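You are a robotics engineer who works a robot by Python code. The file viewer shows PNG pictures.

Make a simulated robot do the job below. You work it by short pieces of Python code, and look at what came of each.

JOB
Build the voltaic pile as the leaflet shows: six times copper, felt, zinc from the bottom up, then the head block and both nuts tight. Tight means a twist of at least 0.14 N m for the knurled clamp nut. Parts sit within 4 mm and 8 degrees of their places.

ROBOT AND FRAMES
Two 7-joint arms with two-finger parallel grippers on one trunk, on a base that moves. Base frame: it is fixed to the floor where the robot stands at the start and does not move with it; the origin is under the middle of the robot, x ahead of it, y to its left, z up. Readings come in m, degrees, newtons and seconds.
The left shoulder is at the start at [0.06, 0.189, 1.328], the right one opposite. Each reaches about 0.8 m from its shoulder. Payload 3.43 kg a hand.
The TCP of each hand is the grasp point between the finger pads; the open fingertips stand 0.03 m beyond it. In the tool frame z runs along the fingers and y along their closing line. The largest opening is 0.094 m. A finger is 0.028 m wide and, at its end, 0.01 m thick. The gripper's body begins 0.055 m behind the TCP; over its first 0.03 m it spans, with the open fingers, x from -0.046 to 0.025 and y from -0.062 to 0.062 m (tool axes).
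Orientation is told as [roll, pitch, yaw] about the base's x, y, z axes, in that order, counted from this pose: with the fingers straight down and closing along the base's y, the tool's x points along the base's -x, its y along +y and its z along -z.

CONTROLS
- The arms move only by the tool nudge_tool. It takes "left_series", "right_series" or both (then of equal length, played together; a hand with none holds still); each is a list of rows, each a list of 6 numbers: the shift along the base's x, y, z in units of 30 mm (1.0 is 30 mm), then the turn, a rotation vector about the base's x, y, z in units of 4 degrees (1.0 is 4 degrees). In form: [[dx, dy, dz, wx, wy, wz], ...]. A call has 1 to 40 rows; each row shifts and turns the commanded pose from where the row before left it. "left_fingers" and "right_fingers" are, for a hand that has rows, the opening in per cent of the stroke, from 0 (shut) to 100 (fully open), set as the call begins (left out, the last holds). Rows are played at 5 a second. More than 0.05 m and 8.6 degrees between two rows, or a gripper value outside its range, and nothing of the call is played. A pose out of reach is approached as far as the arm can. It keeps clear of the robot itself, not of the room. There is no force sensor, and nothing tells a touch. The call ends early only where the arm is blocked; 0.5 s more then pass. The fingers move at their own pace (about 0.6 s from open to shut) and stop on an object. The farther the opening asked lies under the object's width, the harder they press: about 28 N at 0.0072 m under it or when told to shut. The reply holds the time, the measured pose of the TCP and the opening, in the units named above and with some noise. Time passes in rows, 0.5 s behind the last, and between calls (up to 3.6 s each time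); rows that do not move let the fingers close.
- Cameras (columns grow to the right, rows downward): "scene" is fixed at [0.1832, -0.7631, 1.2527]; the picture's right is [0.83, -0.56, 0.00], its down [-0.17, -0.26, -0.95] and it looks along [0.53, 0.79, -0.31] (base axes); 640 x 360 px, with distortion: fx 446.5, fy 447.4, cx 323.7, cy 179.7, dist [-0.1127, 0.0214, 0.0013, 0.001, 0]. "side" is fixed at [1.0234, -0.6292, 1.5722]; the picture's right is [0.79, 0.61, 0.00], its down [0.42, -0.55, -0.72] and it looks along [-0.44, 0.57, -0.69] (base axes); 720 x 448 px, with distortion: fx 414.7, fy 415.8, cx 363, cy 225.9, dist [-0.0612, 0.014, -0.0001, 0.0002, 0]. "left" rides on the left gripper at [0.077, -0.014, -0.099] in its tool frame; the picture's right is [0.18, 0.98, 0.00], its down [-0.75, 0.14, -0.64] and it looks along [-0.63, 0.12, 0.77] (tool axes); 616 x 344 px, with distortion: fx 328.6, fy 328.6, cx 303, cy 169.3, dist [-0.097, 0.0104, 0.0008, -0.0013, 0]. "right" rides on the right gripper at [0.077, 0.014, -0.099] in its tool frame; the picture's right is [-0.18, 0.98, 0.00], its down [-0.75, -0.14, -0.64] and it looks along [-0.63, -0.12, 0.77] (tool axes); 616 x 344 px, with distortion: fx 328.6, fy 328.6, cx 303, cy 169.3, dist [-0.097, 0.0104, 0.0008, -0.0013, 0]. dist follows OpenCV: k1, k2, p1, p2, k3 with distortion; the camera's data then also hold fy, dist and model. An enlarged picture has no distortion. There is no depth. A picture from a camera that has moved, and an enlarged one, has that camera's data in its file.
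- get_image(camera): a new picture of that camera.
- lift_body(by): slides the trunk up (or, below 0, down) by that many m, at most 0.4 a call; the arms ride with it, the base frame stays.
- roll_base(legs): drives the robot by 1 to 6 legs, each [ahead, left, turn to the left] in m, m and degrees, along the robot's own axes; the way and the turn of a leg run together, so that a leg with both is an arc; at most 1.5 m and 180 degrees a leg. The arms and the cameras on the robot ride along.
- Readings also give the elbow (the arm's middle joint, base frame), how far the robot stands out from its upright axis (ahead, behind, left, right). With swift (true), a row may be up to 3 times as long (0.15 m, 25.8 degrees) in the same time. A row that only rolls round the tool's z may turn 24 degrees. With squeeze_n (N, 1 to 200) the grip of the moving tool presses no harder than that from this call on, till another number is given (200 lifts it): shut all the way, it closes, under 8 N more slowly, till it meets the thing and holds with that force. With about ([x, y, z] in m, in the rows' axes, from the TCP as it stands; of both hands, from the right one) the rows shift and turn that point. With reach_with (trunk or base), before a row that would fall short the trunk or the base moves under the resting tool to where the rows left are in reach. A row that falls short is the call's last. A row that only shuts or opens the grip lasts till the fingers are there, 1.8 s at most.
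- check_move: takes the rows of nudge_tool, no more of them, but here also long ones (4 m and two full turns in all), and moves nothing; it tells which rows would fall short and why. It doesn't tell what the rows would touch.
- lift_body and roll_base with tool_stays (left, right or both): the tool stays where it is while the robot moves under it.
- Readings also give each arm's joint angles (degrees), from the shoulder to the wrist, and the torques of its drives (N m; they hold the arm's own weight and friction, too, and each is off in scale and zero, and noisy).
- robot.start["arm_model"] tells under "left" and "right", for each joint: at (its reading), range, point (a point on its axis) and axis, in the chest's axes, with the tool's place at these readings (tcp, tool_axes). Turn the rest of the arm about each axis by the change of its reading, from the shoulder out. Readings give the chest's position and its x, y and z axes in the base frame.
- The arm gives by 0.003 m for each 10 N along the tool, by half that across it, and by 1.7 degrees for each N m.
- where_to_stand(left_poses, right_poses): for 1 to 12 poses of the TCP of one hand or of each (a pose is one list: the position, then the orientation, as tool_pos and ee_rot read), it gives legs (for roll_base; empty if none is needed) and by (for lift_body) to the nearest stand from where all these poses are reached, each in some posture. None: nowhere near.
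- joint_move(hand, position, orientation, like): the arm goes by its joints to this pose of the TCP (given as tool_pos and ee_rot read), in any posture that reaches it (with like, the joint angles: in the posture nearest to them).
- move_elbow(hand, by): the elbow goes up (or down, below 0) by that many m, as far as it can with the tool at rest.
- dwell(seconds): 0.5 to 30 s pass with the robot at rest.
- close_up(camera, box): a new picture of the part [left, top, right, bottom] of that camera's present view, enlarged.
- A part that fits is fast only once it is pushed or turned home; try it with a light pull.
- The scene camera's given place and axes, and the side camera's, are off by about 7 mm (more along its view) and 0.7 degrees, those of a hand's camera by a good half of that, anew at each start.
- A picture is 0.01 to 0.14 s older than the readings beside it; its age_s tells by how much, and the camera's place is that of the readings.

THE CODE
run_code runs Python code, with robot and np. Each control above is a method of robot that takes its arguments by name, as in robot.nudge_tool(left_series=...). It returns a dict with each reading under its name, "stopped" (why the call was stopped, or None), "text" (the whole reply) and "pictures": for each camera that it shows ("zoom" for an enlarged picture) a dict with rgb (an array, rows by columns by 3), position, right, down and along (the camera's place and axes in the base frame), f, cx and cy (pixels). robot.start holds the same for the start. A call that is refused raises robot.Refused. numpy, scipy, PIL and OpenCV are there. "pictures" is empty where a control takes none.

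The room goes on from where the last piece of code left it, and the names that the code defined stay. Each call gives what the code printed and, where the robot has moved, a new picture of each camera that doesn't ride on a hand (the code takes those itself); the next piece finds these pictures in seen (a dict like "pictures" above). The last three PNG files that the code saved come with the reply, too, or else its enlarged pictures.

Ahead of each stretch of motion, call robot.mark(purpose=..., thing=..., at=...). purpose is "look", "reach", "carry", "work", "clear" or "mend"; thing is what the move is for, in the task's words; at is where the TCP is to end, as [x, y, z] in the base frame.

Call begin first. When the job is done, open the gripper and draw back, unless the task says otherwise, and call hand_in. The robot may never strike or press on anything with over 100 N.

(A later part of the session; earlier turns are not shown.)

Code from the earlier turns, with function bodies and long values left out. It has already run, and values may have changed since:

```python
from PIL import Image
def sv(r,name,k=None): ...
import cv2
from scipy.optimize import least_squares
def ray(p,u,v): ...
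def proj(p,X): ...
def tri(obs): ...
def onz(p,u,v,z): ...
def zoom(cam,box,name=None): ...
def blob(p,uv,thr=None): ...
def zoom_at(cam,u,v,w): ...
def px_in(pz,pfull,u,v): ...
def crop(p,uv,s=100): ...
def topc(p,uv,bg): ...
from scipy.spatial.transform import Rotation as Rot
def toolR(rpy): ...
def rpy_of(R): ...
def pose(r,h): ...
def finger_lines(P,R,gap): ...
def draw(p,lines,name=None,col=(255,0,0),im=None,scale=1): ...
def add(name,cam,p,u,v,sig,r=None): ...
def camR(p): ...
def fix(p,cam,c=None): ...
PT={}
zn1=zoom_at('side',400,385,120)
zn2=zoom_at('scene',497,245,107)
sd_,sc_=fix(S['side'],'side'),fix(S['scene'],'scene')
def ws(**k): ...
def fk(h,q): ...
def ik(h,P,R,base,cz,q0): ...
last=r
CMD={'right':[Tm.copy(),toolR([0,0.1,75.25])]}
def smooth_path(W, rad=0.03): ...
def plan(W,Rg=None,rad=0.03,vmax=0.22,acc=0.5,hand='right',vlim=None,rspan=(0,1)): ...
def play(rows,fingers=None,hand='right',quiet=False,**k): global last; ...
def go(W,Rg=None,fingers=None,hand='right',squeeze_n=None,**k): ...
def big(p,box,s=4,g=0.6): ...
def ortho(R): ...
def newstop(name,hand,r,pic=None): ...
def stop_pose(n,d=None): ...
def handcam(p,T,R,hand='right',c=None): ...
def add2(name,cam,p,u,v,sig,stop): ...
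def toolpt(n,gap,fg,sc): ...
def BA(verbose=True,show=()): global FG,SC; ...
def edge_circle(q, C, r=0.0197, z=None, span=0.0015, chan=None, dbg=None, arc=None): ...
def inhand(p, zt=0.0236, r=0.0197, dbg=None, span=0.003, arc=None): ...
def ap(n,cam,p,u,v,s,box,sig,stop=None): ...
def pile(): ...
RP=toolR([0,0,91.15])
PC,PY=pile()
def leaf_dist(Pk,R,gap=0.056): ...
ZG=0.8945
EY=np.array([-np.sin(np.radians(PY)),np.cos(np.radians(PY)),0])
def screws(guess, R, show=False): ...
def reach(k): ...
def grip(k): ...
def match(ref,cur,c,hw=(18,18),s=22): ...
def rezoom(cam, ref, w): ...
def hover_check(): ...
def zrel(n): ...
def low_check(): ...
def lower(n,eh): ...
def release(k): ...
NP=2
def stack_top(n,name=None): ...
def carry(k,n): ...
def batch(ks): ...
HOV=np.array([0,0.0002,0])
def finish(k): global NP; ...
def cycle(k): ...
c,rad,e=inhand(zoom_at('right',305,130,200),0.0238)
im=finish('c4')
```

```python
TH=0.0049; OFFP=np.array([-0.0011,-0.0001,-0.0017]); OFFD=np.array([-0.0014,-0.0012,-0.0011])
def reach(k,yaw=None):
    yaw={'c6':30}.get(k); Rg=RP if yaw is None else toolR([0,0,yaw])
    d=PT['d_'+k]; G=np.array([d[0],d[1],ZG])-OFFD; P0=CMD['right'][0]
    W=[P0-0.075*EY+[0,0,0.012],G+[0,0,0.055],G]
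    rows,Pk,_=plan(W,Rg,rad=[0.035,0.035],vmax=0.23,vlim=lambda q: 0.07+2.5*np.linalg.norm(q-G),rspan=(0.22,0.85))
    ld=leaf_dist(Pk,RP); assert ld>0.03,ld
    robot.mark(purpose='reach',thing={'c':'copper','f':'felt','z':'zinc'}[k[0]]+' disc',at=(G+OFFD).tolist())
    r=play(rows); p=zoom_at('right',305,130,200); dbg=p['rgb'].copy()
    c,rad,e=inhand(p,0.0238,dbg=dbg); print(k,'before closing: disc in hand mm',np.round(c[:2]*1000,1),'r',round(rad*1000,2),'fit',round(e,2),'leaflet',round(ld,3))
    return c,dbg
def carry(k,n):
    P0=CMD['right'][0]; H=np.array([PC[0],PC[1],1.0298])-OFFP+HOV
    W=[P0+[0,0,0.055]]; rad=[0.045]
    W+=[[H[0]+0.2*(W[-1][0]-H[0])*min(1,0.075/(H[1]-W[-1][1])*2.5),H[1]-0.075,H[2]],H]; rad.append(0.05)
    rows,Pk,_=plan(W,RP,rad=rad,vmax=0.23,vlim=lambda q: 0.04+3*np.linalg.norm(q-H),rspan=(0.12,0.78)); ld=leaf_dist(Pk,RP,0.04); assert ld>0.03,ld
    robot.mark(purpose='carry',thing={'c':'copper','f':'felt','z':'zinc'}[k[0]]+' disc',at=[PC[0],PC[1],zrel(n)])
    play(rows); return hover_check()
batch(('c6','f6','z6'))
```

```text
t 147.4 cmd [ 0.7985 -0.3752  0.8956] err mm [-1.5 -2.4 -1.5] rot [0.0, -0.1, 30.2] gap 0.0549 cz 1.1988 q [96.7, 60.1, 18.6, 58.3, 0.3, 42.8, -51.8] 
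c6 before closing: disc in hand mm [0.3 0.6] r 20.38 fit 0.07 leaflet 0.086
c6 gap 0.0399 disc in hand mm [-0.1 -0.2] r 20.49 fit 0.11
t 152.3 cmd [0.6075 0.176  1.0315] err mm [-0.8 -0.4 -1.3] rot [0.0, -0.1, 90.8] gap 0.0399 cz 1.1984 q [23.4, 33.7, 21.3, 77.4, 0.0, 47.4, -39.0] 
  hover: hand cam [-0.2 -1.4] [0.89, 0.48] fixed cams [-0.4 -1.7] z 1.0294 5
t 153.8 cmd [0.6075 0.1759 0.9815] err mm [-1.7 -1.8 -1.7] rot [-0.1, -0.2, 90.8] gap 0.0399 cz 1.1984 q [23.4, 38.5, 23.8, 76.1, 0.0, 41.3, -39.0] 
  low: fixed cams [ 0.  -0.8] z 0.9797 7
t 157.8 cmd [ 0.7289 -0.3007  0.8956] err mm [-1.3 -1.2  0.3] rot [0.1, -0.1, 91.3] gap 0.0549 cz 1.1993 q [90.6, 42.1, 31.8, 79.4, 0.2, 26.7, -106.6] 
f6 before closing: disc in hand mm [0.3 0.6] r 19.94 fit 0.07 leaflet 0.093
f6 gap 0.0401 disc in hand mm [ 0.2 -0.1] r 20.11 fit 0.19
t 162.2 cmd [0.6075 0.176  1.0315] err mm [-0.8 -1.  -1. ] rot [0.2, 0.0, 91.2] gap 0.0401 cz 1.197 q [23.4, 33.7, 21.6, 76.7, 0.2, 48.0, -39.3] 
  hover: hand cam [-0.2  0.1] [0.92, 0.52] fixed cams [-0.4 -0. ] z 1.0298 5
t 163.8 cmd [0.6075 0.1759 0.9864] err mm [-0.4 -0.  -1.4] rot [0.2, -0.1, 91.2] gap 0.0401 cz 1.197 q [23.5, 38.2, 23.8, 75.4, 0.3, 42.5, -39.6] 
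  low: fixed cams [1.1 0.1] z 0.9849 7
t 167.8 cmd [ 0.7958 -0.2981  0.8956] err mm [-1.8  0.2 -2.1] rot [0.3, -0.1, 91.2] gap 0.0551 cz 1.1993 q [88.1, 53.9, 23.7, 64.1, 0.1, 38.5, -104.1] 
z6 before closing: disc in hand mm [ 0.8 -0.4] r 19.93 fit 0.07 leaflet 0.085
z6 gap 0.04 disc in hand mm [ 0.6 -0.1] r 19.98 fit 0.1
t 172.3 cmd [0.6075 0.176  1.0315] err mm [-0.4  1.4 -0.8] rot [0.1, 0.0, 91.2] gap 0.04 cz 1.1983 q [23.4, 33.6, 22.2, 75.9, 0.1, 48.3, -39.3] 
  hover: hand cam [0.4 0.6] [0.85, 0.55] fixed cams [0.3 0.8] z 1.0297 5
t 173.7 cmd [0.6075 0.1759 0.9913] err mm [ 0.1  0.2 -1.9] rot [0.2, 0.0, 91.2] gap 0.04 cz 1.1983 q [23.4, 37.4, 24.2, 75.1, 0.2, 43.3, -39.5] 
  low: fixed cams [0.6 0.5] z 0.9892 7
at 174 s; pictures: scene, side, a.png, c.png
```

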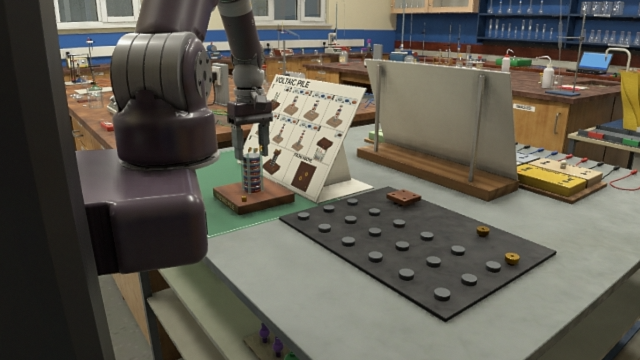

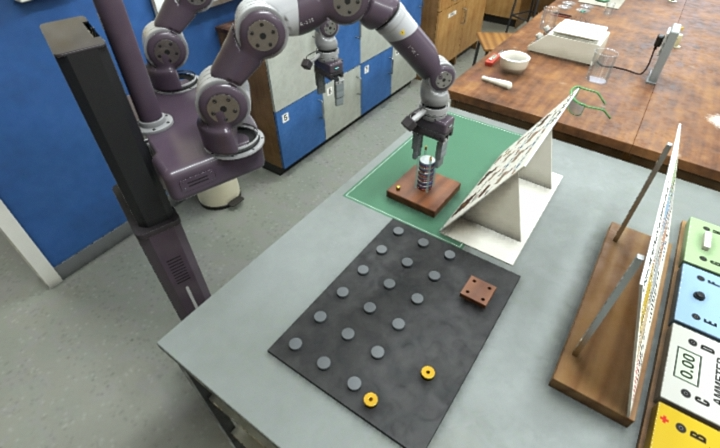

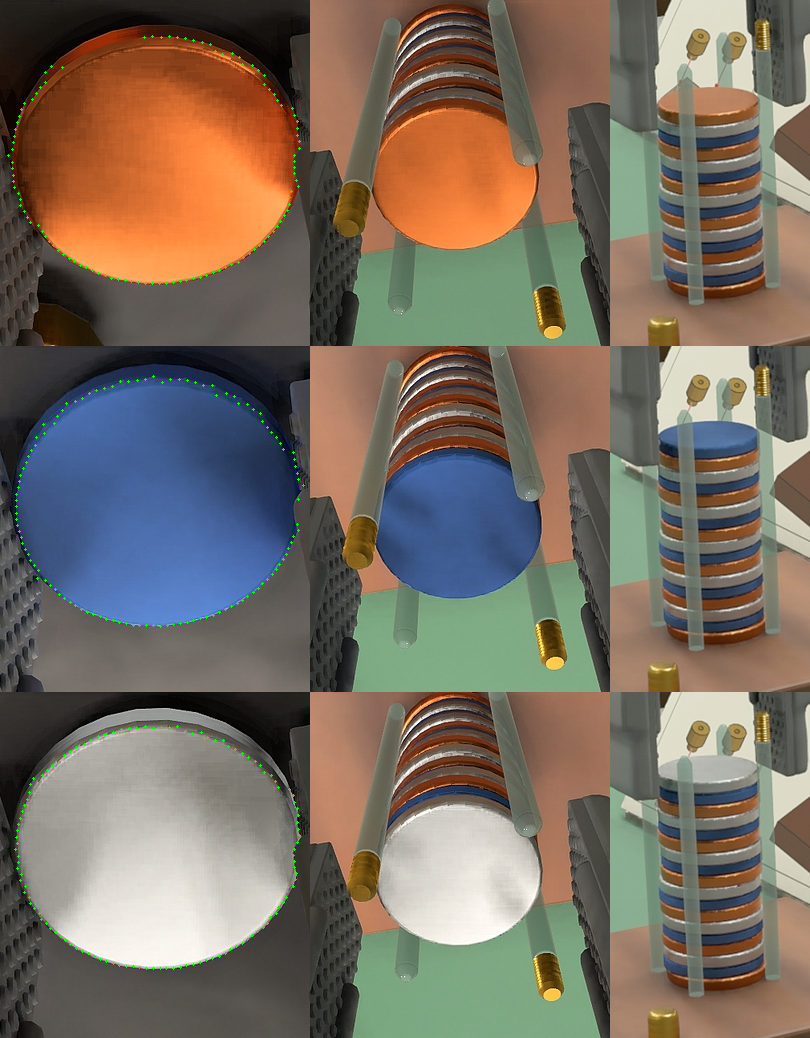

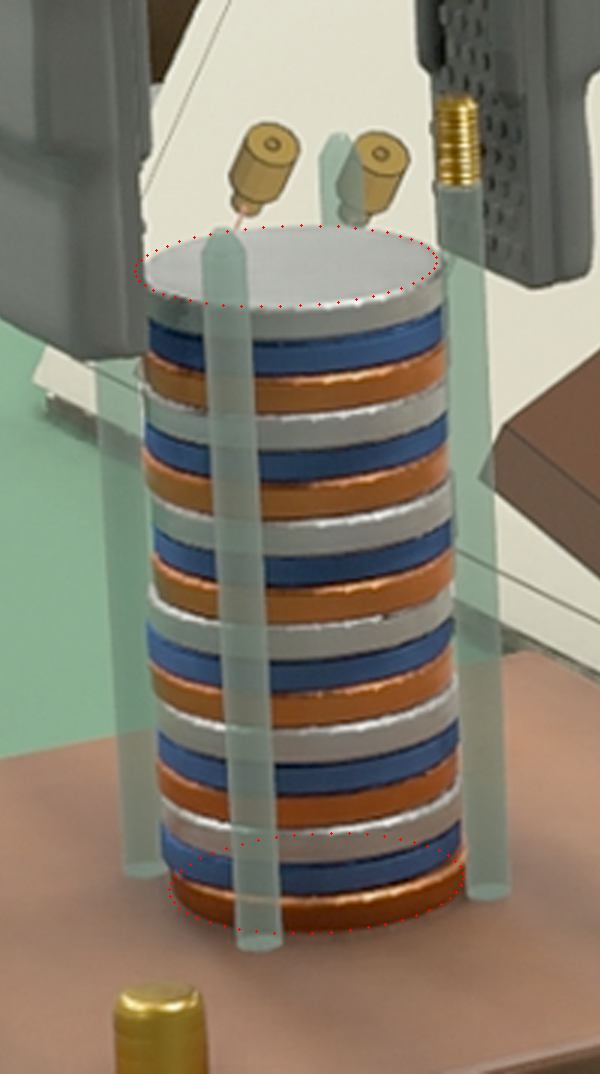

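```python
zh=zoom_at('scene',403,198,107); zhs=zoom_at('side',478,291,120); zn=zoom_at('scene',497,245,107); zns=zoom_at('side',400,385,120)
Image.fromarray(np.vstack([big(zh,[200,110,440,260],4,0.55),big(zn,[170,40,410,160],4,0.55),big(zn,[290,200,530,320],4,0.55)])).save('a.png')
Image.fromarray(big(zhs,[230,110,490,350],4,0.7)).save('b.png')
HB=np.array([PT['hb%d'%i] for i in (1,2,3,4)]); print(HB,HB.mean(0))
N1,e1=tri([(fix(zn1,'side'),523.5,145.5),(fix(zn2,'scene'),231.5,81.5)]); N2,e2=tri([(fix(zn1,'side'),185.5,307),(fix(zn2,'scene'),405.5,239.5)]); print(N1,N2)
cz=last['chest position'][2]
for nm,P,yaw in (('hb',[*HB.mean(0)[:2],0.897],2.9),('n1',[*N1[:2],0.892],-8),('n2',[*N2[:2],0.892],-20)):
    for tilt in (0,4,6,8,10):
        R=Rot.from_euler('z',yaw,degrees=True).as_matrix()@toolR([0,-tilt,0]); Pp=np.array(P)+[0,0,-0.025]-R@[0,0,0.025]
        q,e=ik('right',Pp,R,(0.1198,-0.2008,75.4),cz,np.array([70,65,20,50,0,45,0.])); print(nm,tilt,np.round(q),round(e,1))
```

```text
[[ 0.8671 -0.0436  0.8789]
 [ 0.902  -0.0419  0.8789]
 [ 0.9035 -0.0765  0.879 ]
 [ 0.8687 -0.0782  0.8789]] [ 0.8853 -0.06    0.8789]
[ 0.8963 -0.2795  0.873 ] [ 0.8443 -0.3825  0.8731]
hb 0 [ 62.  86. -12.  49.  -0.  55.  10.] 15.0
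hb 4 [62. 81.  1. 39. -1. 55. 11.] 0.0
hb 6 [62. 75. 10. 37. -2. 51. 12.] 0.0
hb 8 [62. 72. 13. 40. -2. 47. 12.] 0.0
hb 10 [62. 69. 16. 43. -3. 43. 13.] 0.0
n1 0 [ 84.  87. -12.  48.  -0.  55.  -0.] 16.3
n1 4 [84. 86. -7. 42. -0. 55. -1.] 0.0
n1 6 [84. 77.  9. 36. -0. 52. -1.] 0.0
n1 8 [84. 73. 12. 39. -0. 47. -1.] 0.0
n1 10 [84. 70. 15. 42. -0. 43. -1.] 0.0
n2 0 [95. 82. -5. 48. -0. 55.  0.] 0.0
n2 4 [95. 70. 15. 43. -0. 48.  0.] 0.0
n2 6 [95. 67. 17. 46. -0. 44.  0.] 0.0
n2 8 [95. 64. 19. 48. -0. 40.  0.] 0.0
n2 10 [95. 62. 21. 50. -0. 36.  0.] 0.0
at 174 s; pictures: a.png, b.png
```

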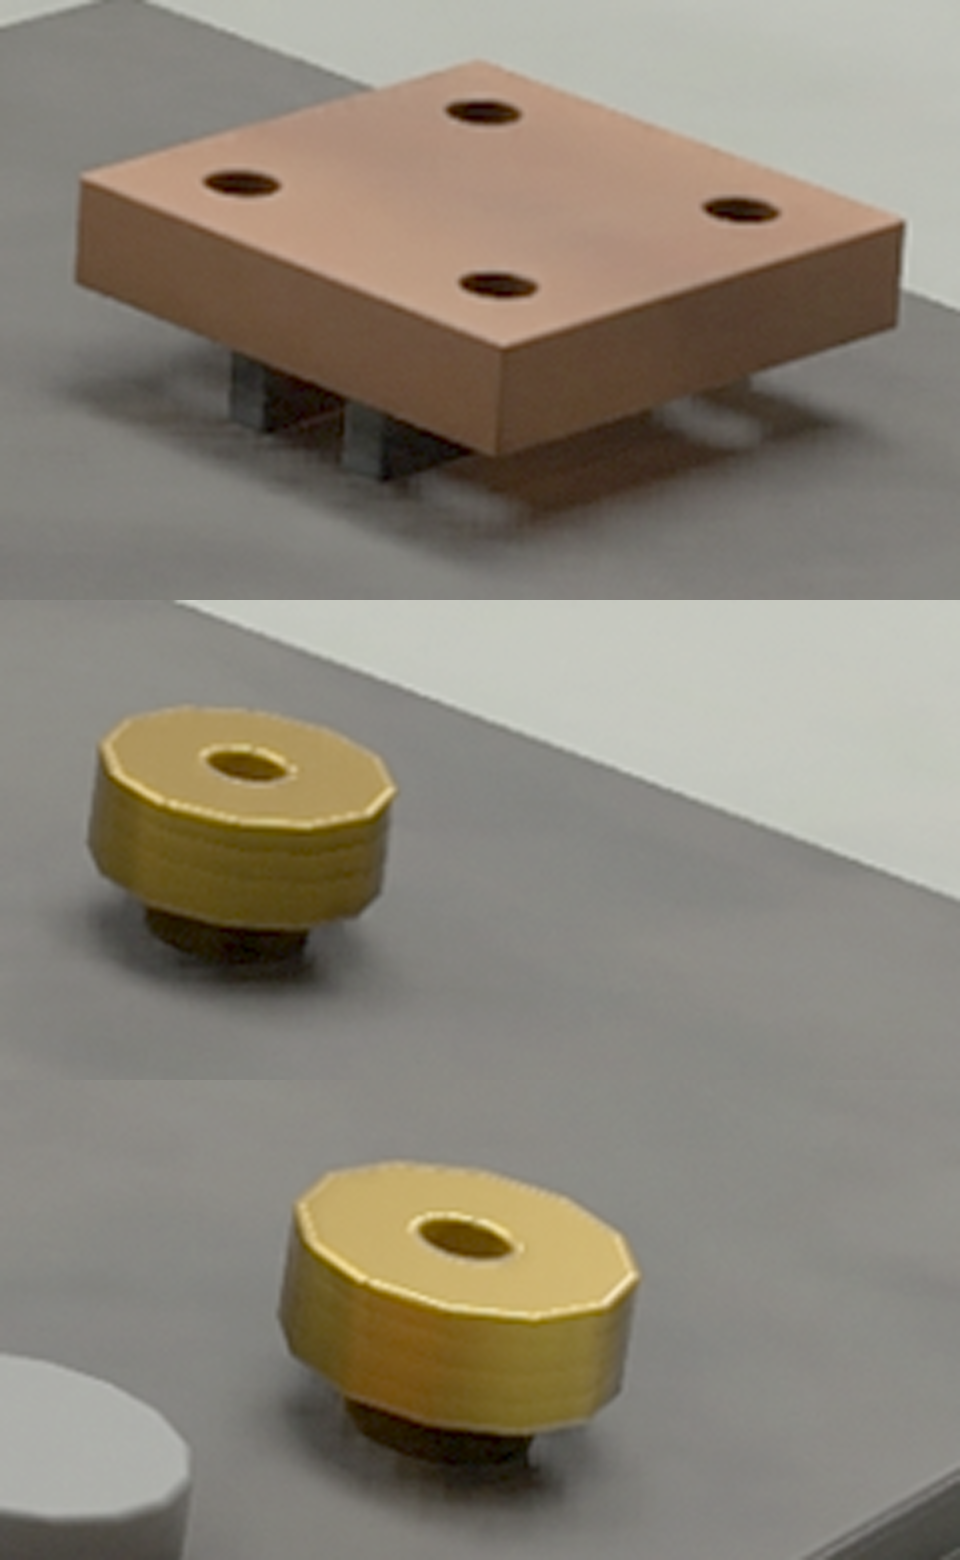

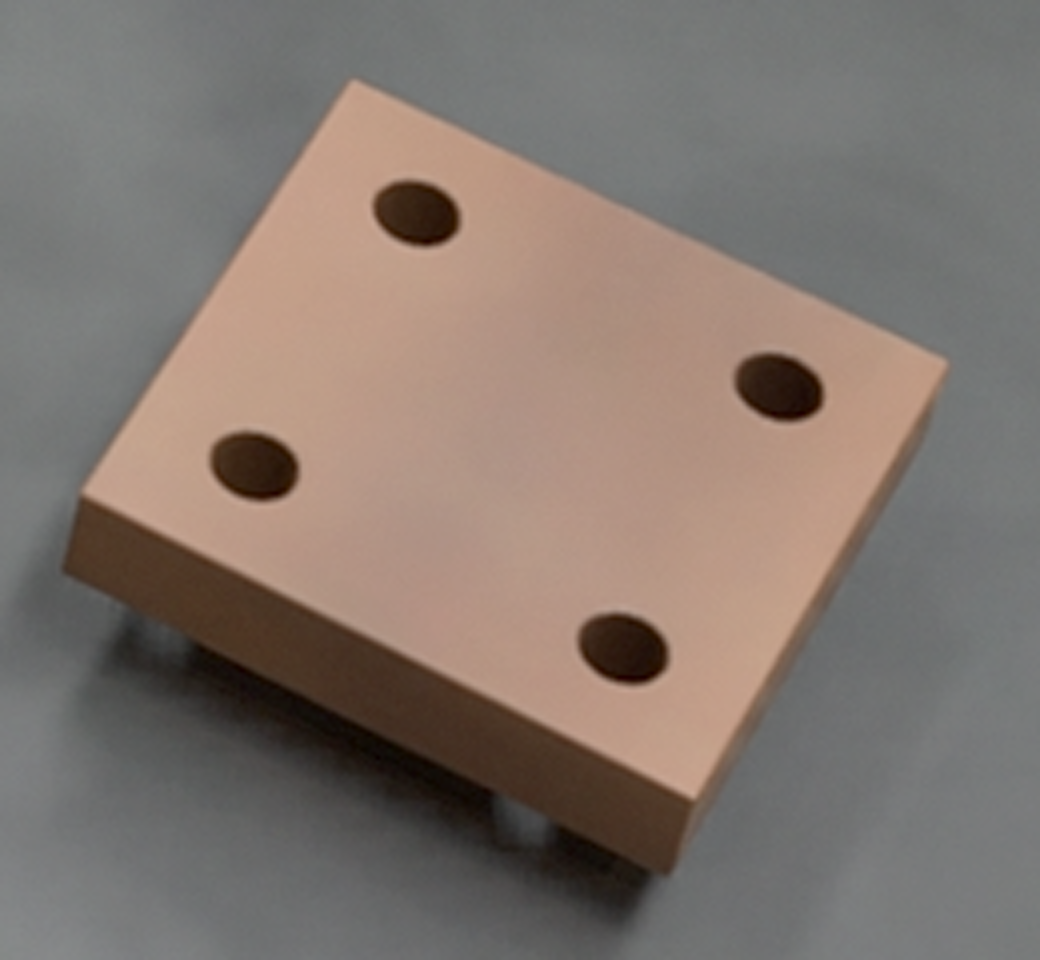

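```python
def RZ(a): return Rot.from_euler('z',a,degrees=True).as_matrix()
def tiltR(yaw,tilt): return RZ(yaw)@toolR([0,-tilt,0])
HBc=np.array([*HB.mean(0)[:2],0.8736]); RB=tiltR(3.0,8); print(RB@[0,0,1])
OFFD=np.array([-0.0014,-0.0010,-0.0015])
G=HBc-RB@[0,0,0.023]-OFFD; P0=CMD['right'][0]
W=[P0-0.075*EY+[0,0,0.012],[0.70,-0.03,0.98],G+[0,0,0.055],G]
rows,Pk,_=plan(W,RB,rad=[0.035,0.06,0.035],vmax=0.21,vlim=lambda q: 0.06+2.5*np.linalg.norm(q-G),rspan=(0.12,0.9))
print(len(rows),leaf_dist(Pk,RP,0.072),leaf_dist(Pk[3:],RB,0.072),leaf_dist(Pk[3:],tiltR(45,4),0.072)); print(robot.check_move(right_series=rows.tolist())['text'])
robot.mark(purpose='reach',thing='head block',at=(G+OFFD).tolist())
r7=play(rows,fingers=76)
p7=robot.get_image(camera='right')['pictures']['right']; newstop('R7','right',r7,p7); T,R=stop_pose('R7'); print(T,rpy_of(R))
h7=zoom_at('right',305,125,280); zC7=zoom_at('scene',*proj(sc_,HBc+[0,0,0.02])[0],107); zB7=zoom_at('side',*proj(sd_,HBc+[0,0,0.03])[0],120)
Image.fromarray(cv2.resize(h7['rgb'],None,fx=2,fy=2,interpolation=cv2.INTER_CUBIC)).save('a.png')
draw(fix(zC7,'scene'),finger_lines(T,R,last['right_finger_gap']),'b.png',scale=2);
```

```text
[ 0.139   0.0073 -0.9903]
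22 0.06520861922935554 0.0559354743915634 0.06760516772568016
every row is in reach
t 179.0 cmd [ 0.8835 -0.0592  0.8979] err mm [-1.2  1.  -0.9] rot [-0.2, -7.9, 3.2] gap 0.0717 cz 1.1974 q [61.6, 70.3, 13.0, 43.6, -2.3, 45.2, 12.0] 
[ 0.8831 -0.0582  0.8959] [-0.2726 -7.9175  3.2366]
at 179 s; pictures: scene, side, a.png, b.png
```

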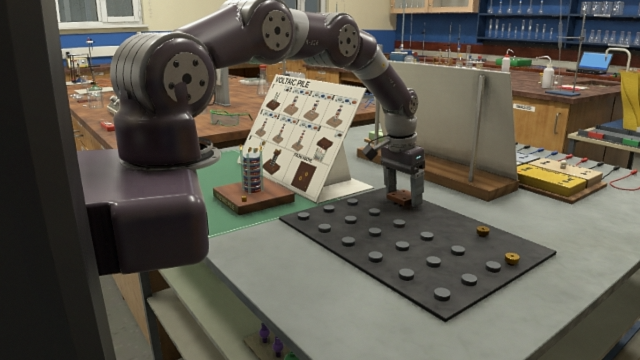

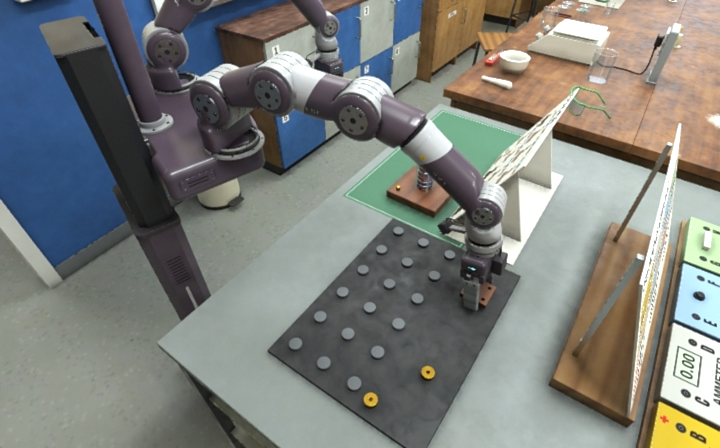

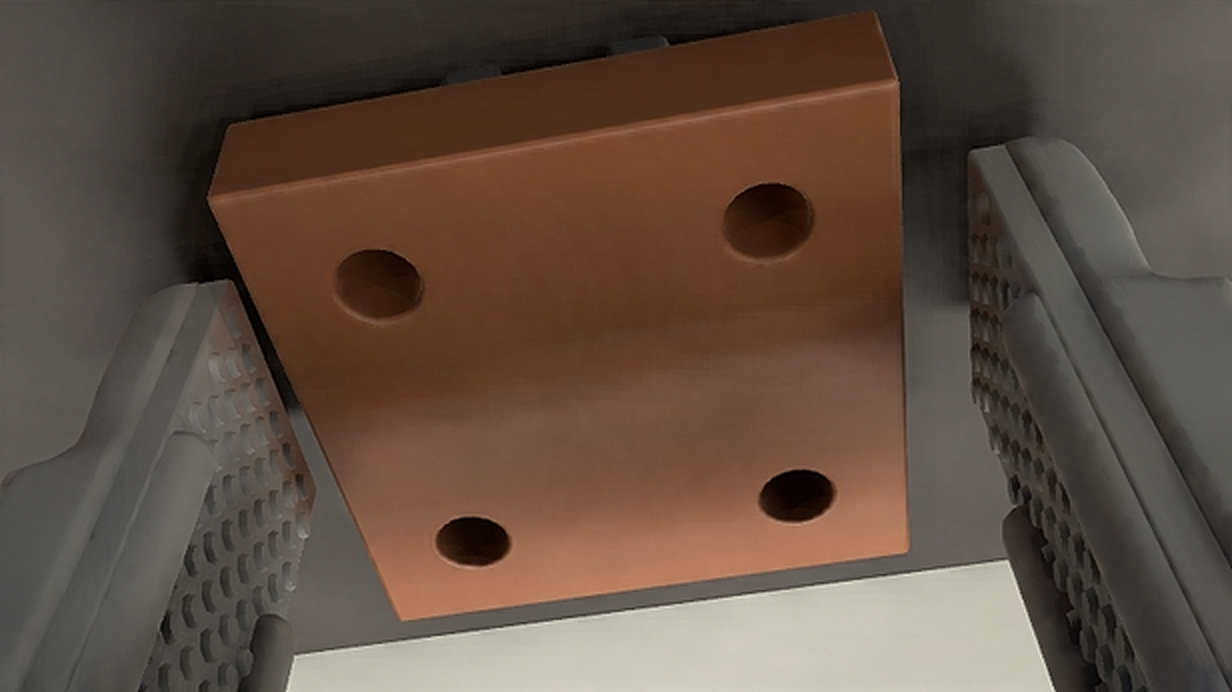

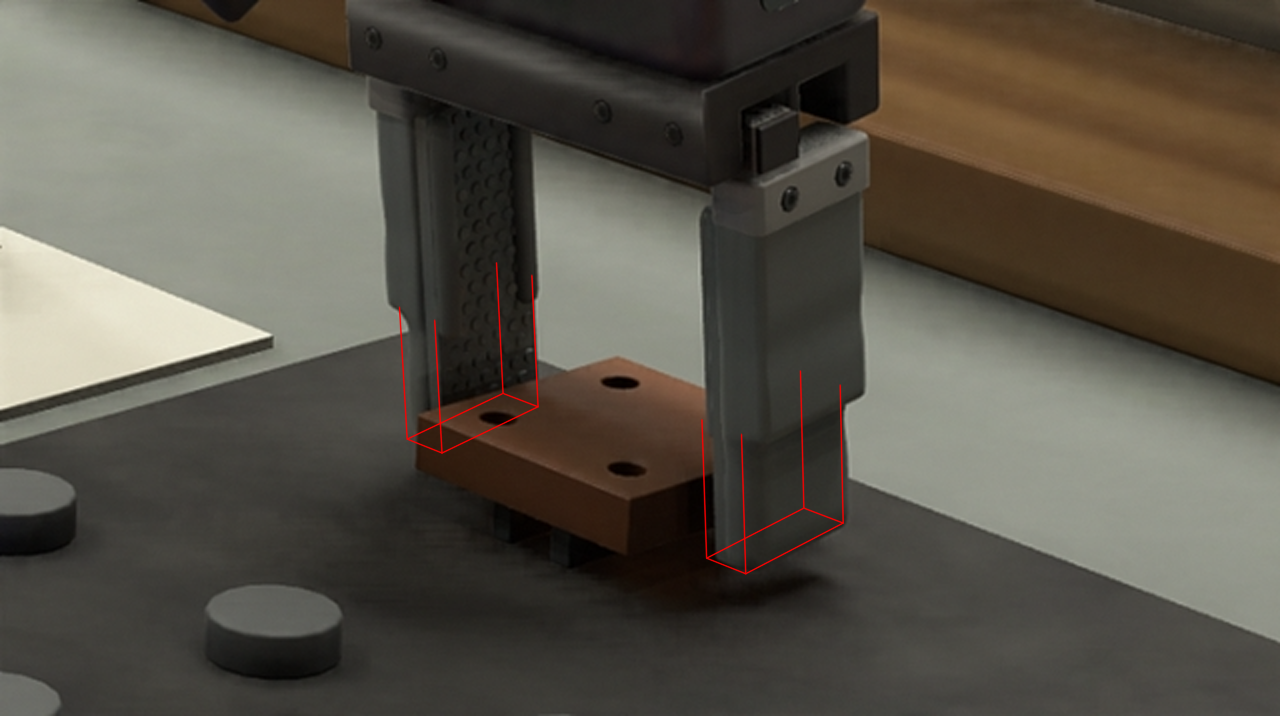

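```python
for n,u,v in (('hb4',379,286),('hb1',768,222),('hb3',473,542),('hb2',797,496)): ap(n,'right',h7,u,v,2,(0,0),1.0,'R7')
for n,u,v in ((('S',1),373,37),(('S',2),437,58),(('S',-2),602,111),(('S',-1),673,133)): ap(n,'scene',zC7,u,v,2,(0,0),0.6,'R7')
ap(('F','right',1,-1),'right',h7,230,280,2,(0,0),1.5,'R7'); ap(('F','right',1,1),'right',h7,969,151,2,(0,0),1.5,'R7')
BA(show=['hb1','hb2','hb3','hb4','At','Bt','Ct','Dt']); PC,PY=pile(); print(PC,PY)
HB=np.array([PT['hb%d'%i] for i in (1,2,3,4)]); T,R=stop_pose('R7'); print('block top centre in tool',R.T@(HB.mean(0)-T))
r8=play([[0]*6],fingers=55)
h8=zoom_at('right',305,125,280); Image.fromarray(cv2.resize(h8['rgb'],None,fx=2,fy=2,interpolation=cv2.INTER_CUBIC)).save('a.png')
```

```text
out c3 right R1 [-2.0297  4.4745]
chi2 72.01704065876005 467 184
scene [-5.1182  2.9113 -6.4803] [-0.6912  0.16   -0.2311] sd [1.3681 0.9914 1.3104]
side [ 1.4749 -0.3796 -4.2332] [ 0.3196 -0.28    0.2813] sd [1.6273 1.4649 1.3563]
left [ 0.3258 -2.3138  6.317 ] [-0.1215 -0.1404  0.0631] sd [0.3936 0.4338 0.5389]
right [-1.4851 -1.1207  3.4221] [0.0551 0.387  0.1815] sd [0.18   0.2951 0.3845]
FG [0.0136 0.0009 0.03  ] SC [ 0.0244  0.0394  0.0216 -0.064 ]
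L0 [0.4989 0.0935 1.1112] [-0.1   0.08 -0.03] d [ 0.7  0.  -0.3] vs cmd 
R0 [ 0.3666 -0.2437  1.1244] [-0.03  0.07 -0.03] d [ 0.3 -0.3 -0.1] vs cmd [-344.7 -246.1  204.4]
R1 [0.4511 0.0902 0.9906] [ 0.    0.14 75.24] d [-0.1 -0.2  0.3] vs cmd [-260.3   87.7   70.6]
R2 [0.7101 0.0017 0.9204] [ 0.28  0.22 91.68] d [-0.6  0.6 -0.4] vs cmd [-1.2 -0.7  0.4]
R3 [0.7124 0.0027 0.8935] [ 0.19 -0.08 91.59] d [-0.5  0.3 -0.1] vs cmd [-1.   0.1 -0.4]
R4 [0.6063 0.1765 1.0293] [ 0.1  -0.01 91.61] d [-0.5 -0.1  0.2] vs cmd [-1.   0.2 -0.6]
R5 [0.6067 0.1758 0.936 ] [ 0.19 -0.13 91.08] d [0.4 0.3 0.3] vs cmd [-0.6  0.1 -0.5]
R7 [ 0.8835 -0.0587  0.8959] [-0.26 -7.93  3.23] d [ 0.4 -0.6  0. ] vs cmd [-0.1  0.5 -2. ]
hb1 [ 0.8668 -0.0431  0.8788] [0.5 0.5 0.5]
hb2 [ 0.9016 -0.0414  0.8788] [0.6 0.5 0.5]
hb3 [ 0.9032 -0.0761  0.8788] [0.6 0.5 0.5]
hb4 [ 0.8685 -0.0778  0.8788] [0.5 0.5 0.5]
At [0.5893 0.1579 0.9748] [0.3 0.4 0.5]
Bt [0.5887 0.1929 0.9879] [0.5 0.8 0.6]
Ct [0.6241 0.1589 0.9878] [0.3 0.4 0.5]
Dt [0.6232 0.1932 0.9747] [0.4 0.5 0.5]
[0.6063 0.1758 0.9281] 1.156025297386833
block top centre in tool [ 0.0009 -0.0009  0.0172]
t 179.9 cmd [ 0.8835 -0.0592  0.8979] err mm [-1.2  0.5 -1. ] rot [-0.1, -8.2, 3.2] gap 0.0573 cz 1.1974 q [61.7, 70.1, 13.2, 43.8, -2.0, 44.8, 11.7]
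at 180 s; pictures: scene, side, a.png
```

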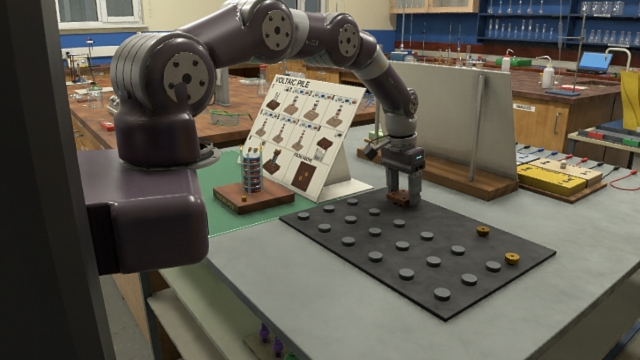

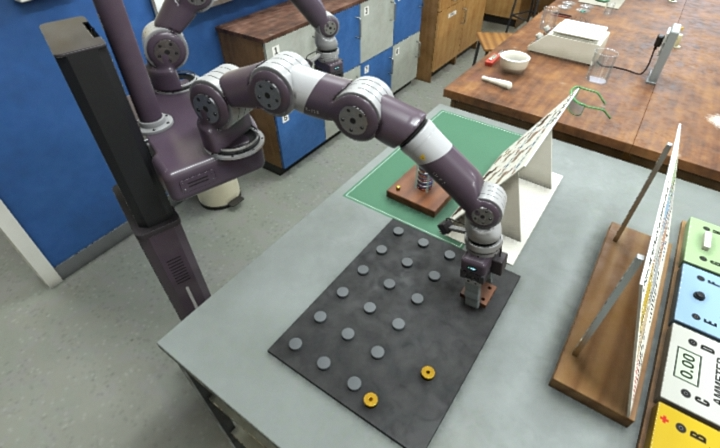

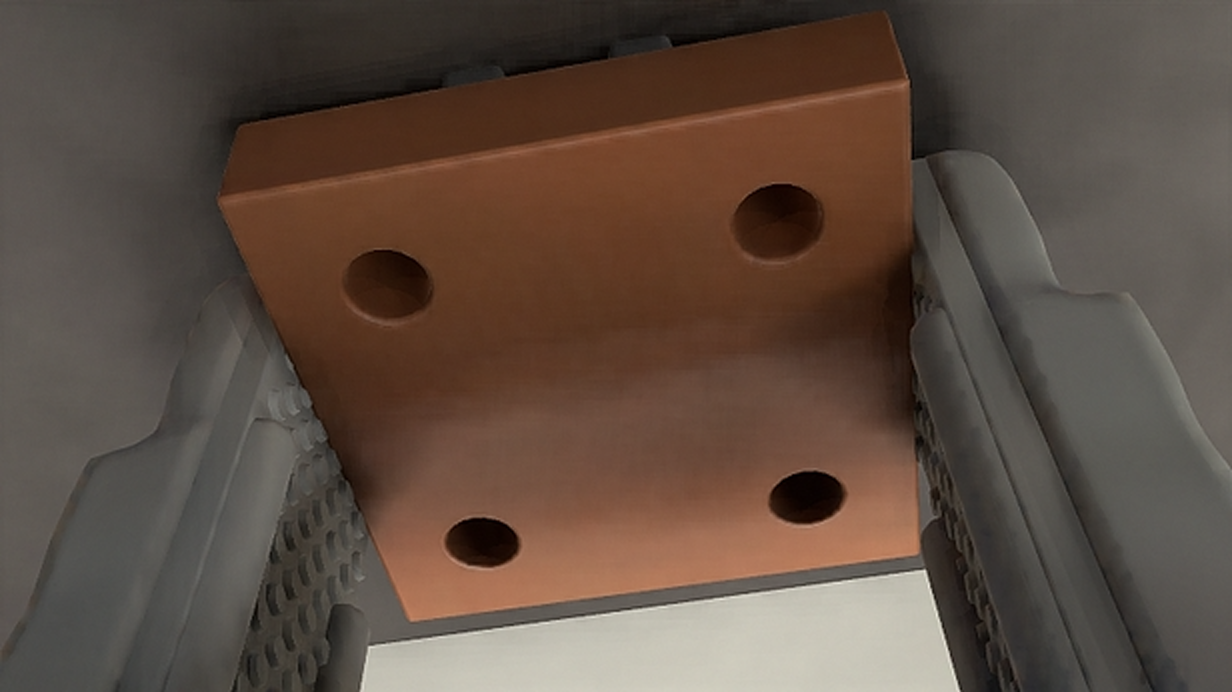

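```python
BT=np.array([0.0009,0.0,0.0172]); RB2=tiltR(1.0,8); OFFP=np.array([-0.0007,0.0,-0.0017])
H=np.array([PC[0],PC[1],0.992+0.0108])-RB2@BT-OFFP; P0=CMD['right'][0]
W=[P0+[-0.004,0,0.05],[0.68,0.0,1.02],H+[0,-0.012,0.035],H]
rows,Pk,_=plan(W,RB2,rad=[0.04,0.08,0.03],vmax=0.22,vlim=lambda q: 0.04+2.5*np.linalg.norm(q-H),rspan=(0.1,0.8))
print(Pk[-8:],leaf_dist(Pk,RB2,0.058)); print(robot.check_move(right_series=rows.tolist())['text'])
robot.mark(purpose='carry',thing='head block',at=(H+OFFP-[0,0,0.029]).tolist())
r9=play(rows)
p9=robot.get_image(camera='right')['pictures']['right']; newstop('R9','right',r9,p9); T,R=stop_pose('R9'); print(T,rpy_of(R))
h9=zoom_at('right',305,100,340); zC9=zoom_at('scene',*proj(sc_,[PC[0],PC[1],1.03])[0],107); zB9=zoom_at('side',*proj(sd_,[PC[0],PC[1],1.0])[0],120)
Image.fromarray(cv2.resize(h9['rgb'],None,fx=2,fy=2,interpolation=cv2.INTER_CUBIC)).save('a.png')
Image.fromarray(big(zC9,[190,0,450,358],3,0.7)).save('b.png'); Image.fromarray(big(zB9,[230,100,490,360],4,0.7)).save('c.png')
```

```text
[[0.6925 0.0103 1.0164]
 [0.6648 0.0409 1.028 ]
 [0.6447 0.0776 1.0374]
 [0.6273 0.1158 1.0459]
 [0.6135 0.1465 1.0517]
 [0.6066 0.1661 1.0422]
 [0.6055 0.1732 1.0291]
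 [0.6055 0.1758 1.0217]] 0.04943929396732272
every row is in reach
t 183.0 cmd [0.6055 0.1758 1.0217] err mm [-1.3 -0.4 -2. ] rot [0.2, -7.7, 1.3] gap 0.0573 cz 1.1985 q [20.5, 29.4, 27.8, 78.6, -9.7, 39.7, 60.8] 
[0.6052 0.1749 1.0192] [ 0.1726 -7.7026  1.2624]
at 183 s; pictures: scene, side, a.png, b.png, c.png
```

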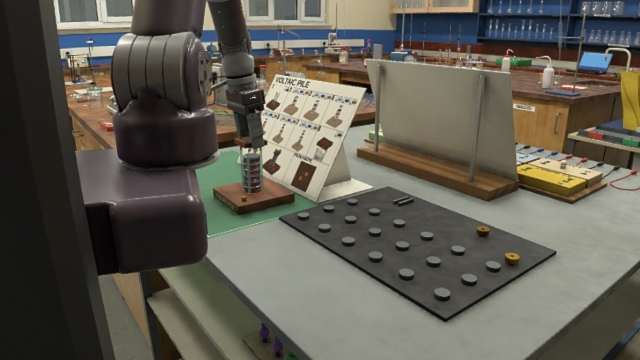

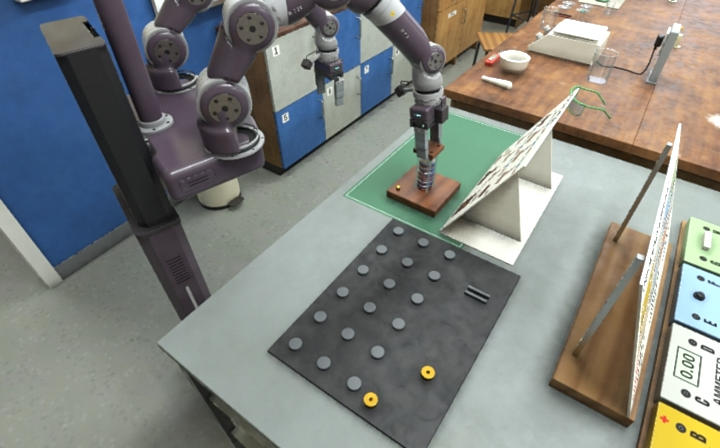

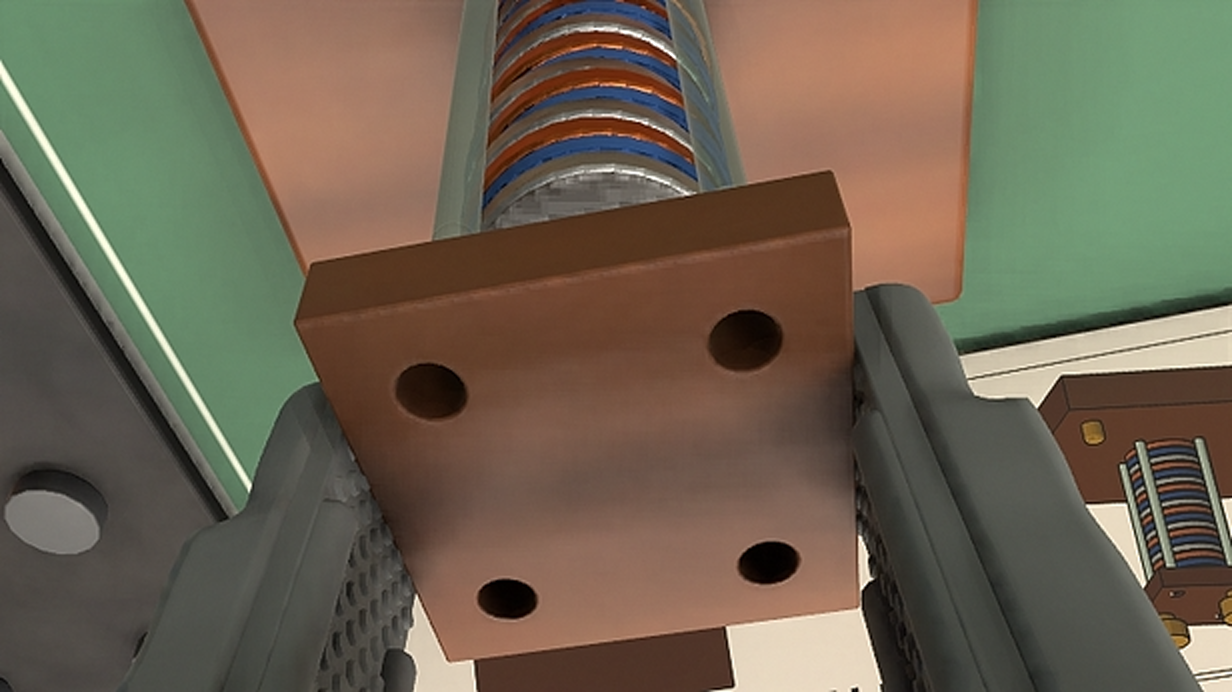

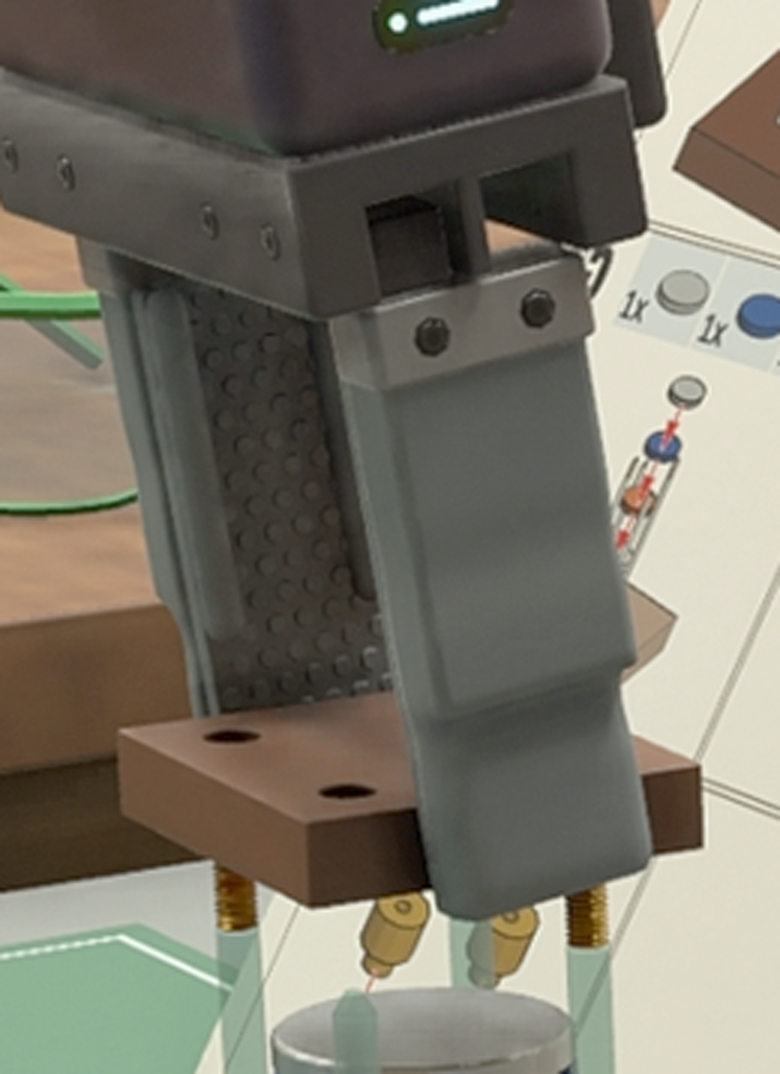

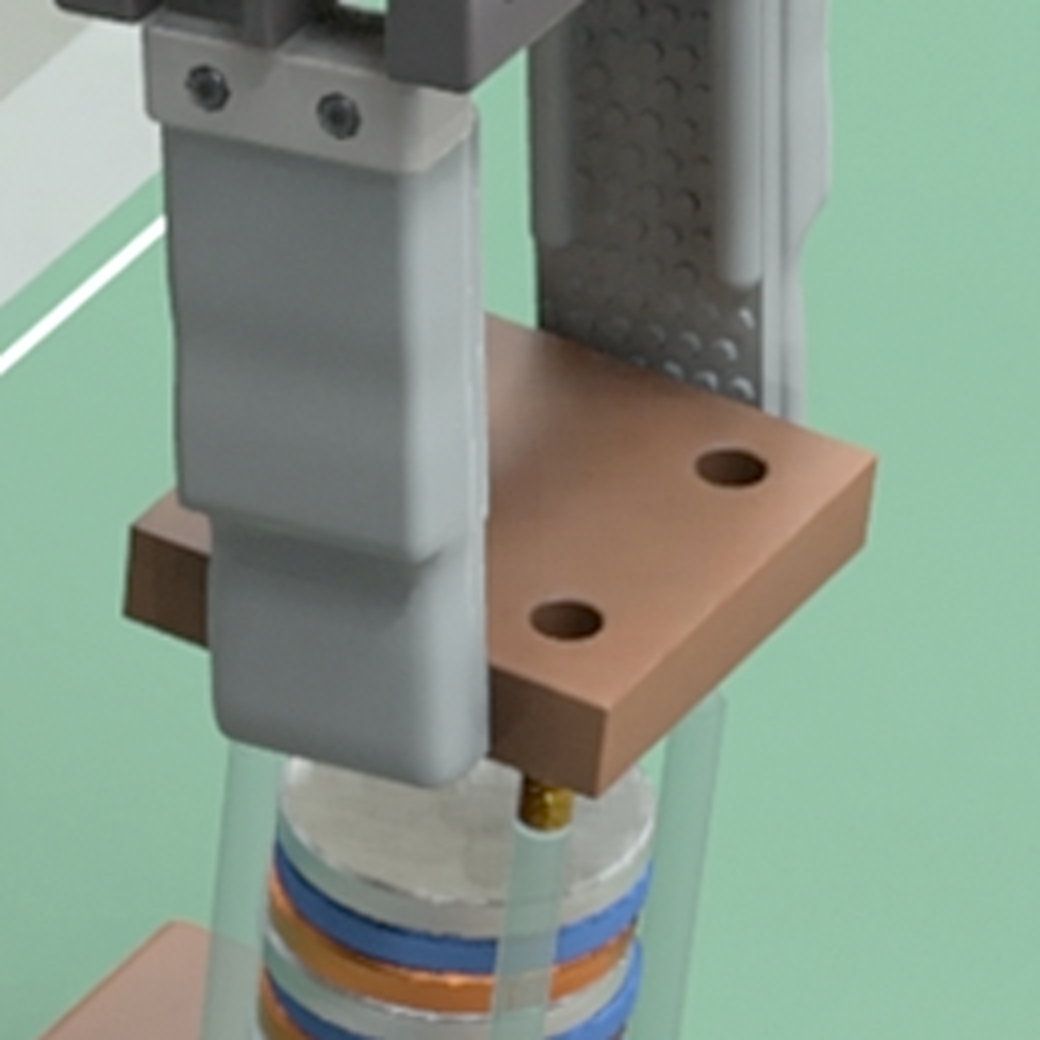

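```python
def up(u,v,s,box): return (np.array([u,v])+.5)/s-.5+np.array(box)
a=0.01737; b=0.0286
def fitblock(obs,x0):
    def f(x):
        R=Rot.from_rotvec(x[3:]).as_matrix(); return np.concatenate([proj(q,x[:3]+R@np.array(m))[0]-uv for q,m,uv in obs])
    s=least_squares(f,x0,x_scale=0.001); return s.x,np.abs(s.fun).max()
qc,qs=fix(zC9,'scene'),fix(zB9,'side')
obs=[(qc,(-a,a,0),up(231,737,3,(190,0))),(qc,(-a,-a,0),up(347,791,3,(190,0))),(qc,(-b,-b,0),up(308,823,3,(190,0))),(qc,(-b,b,0),up(117,730,3,(190,0))),(qc,(b,-b,0),up(701,764,3,(190,0))),
(qs,(a,a,0),up(731,467,4,(230,100))),(qs,(a,-a,0),up(566,620,4,(230,100))),(qs,(b,b,0),up(878,458,4,(230,100))),(qs,(b,-b,0),up(607,710,4,(230,100))),(qs,(-b,-b,0),up(132,526,4,(230,100)))]
x,e=fitblock(obs,np.r_[PC[:2],1.003,0,0,0.02]); print(x[:3],np.degrees(x[3:]),e,'off mm',(x[:2]-PC[:2])*1000)
print('by readings',(T+R@BT-PC)*1000)
print('base corner by hand cam',(onz(handcam(h9,T,R),*up(960,300,2,(0,0)),PT['c4'][2])-PT['c4'])*1000)
```

```text
[0.6065 0.1748 1.0021] [0.7427 0.6197 1.2892] 1.0269621816243273 off mm [ 0.2047 -0.9948]
by readings [ 0.3291 -0.7638 73.9436]
base corner by hand cam [-0.139   1.9778  0.    ]
at 183 s; pictures: none, as the robot has not moved
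```

```python
P0=CMD['right'][0]; c=np.array([-0.0001,0.0008,0])
r10=go([P0+c+[0,0,-0.002],P0+c+[0,0,-0.0288]],rad=0.002,vmax=0.03,acc=0.1)
zC10=zoom_at('scene',*proj(sc_,[PC[0],PC[1],0.97])[0],107); zB10=zoom_at('side',*proj(sd_,[PC[0],PC[1],0.97])[0],120); h10=zoom_at('right',305,100,340)
Image.fromarray(cv2.resize(h10['rgb'],None,fx=2,fy=2,interpolation=cv2.INTER_CUBIC)).save('a.png')
Image.fromarray(np.hstack([big(zC10,[210,70,430,330],3,0.7),big(zB10,[240,100,480,360],3,0.7)])).save('b.png')
print(last['right_joint torques'],r9['right_joint torques'])
```

```text
t 184.5 cmd [0.6054 0.1766 0.9929] err mm [-0.5 -0.1 -0.2] rot [0.2, -7.7, 1.3] gap 0.0573 cz 1.1986 q [20.5, 32.4, 29.1, 77.5, -10.4, 36.7, 61.7] 
[0.19, -12.86, -9.45, -4.09, -0.1, -0.17, -0.17] [0.14, -13.9, -10.32, -4.27, 0.08, -0.19, -0.2]
at 184 s; pictures: scene, side, a.png, b.png
```

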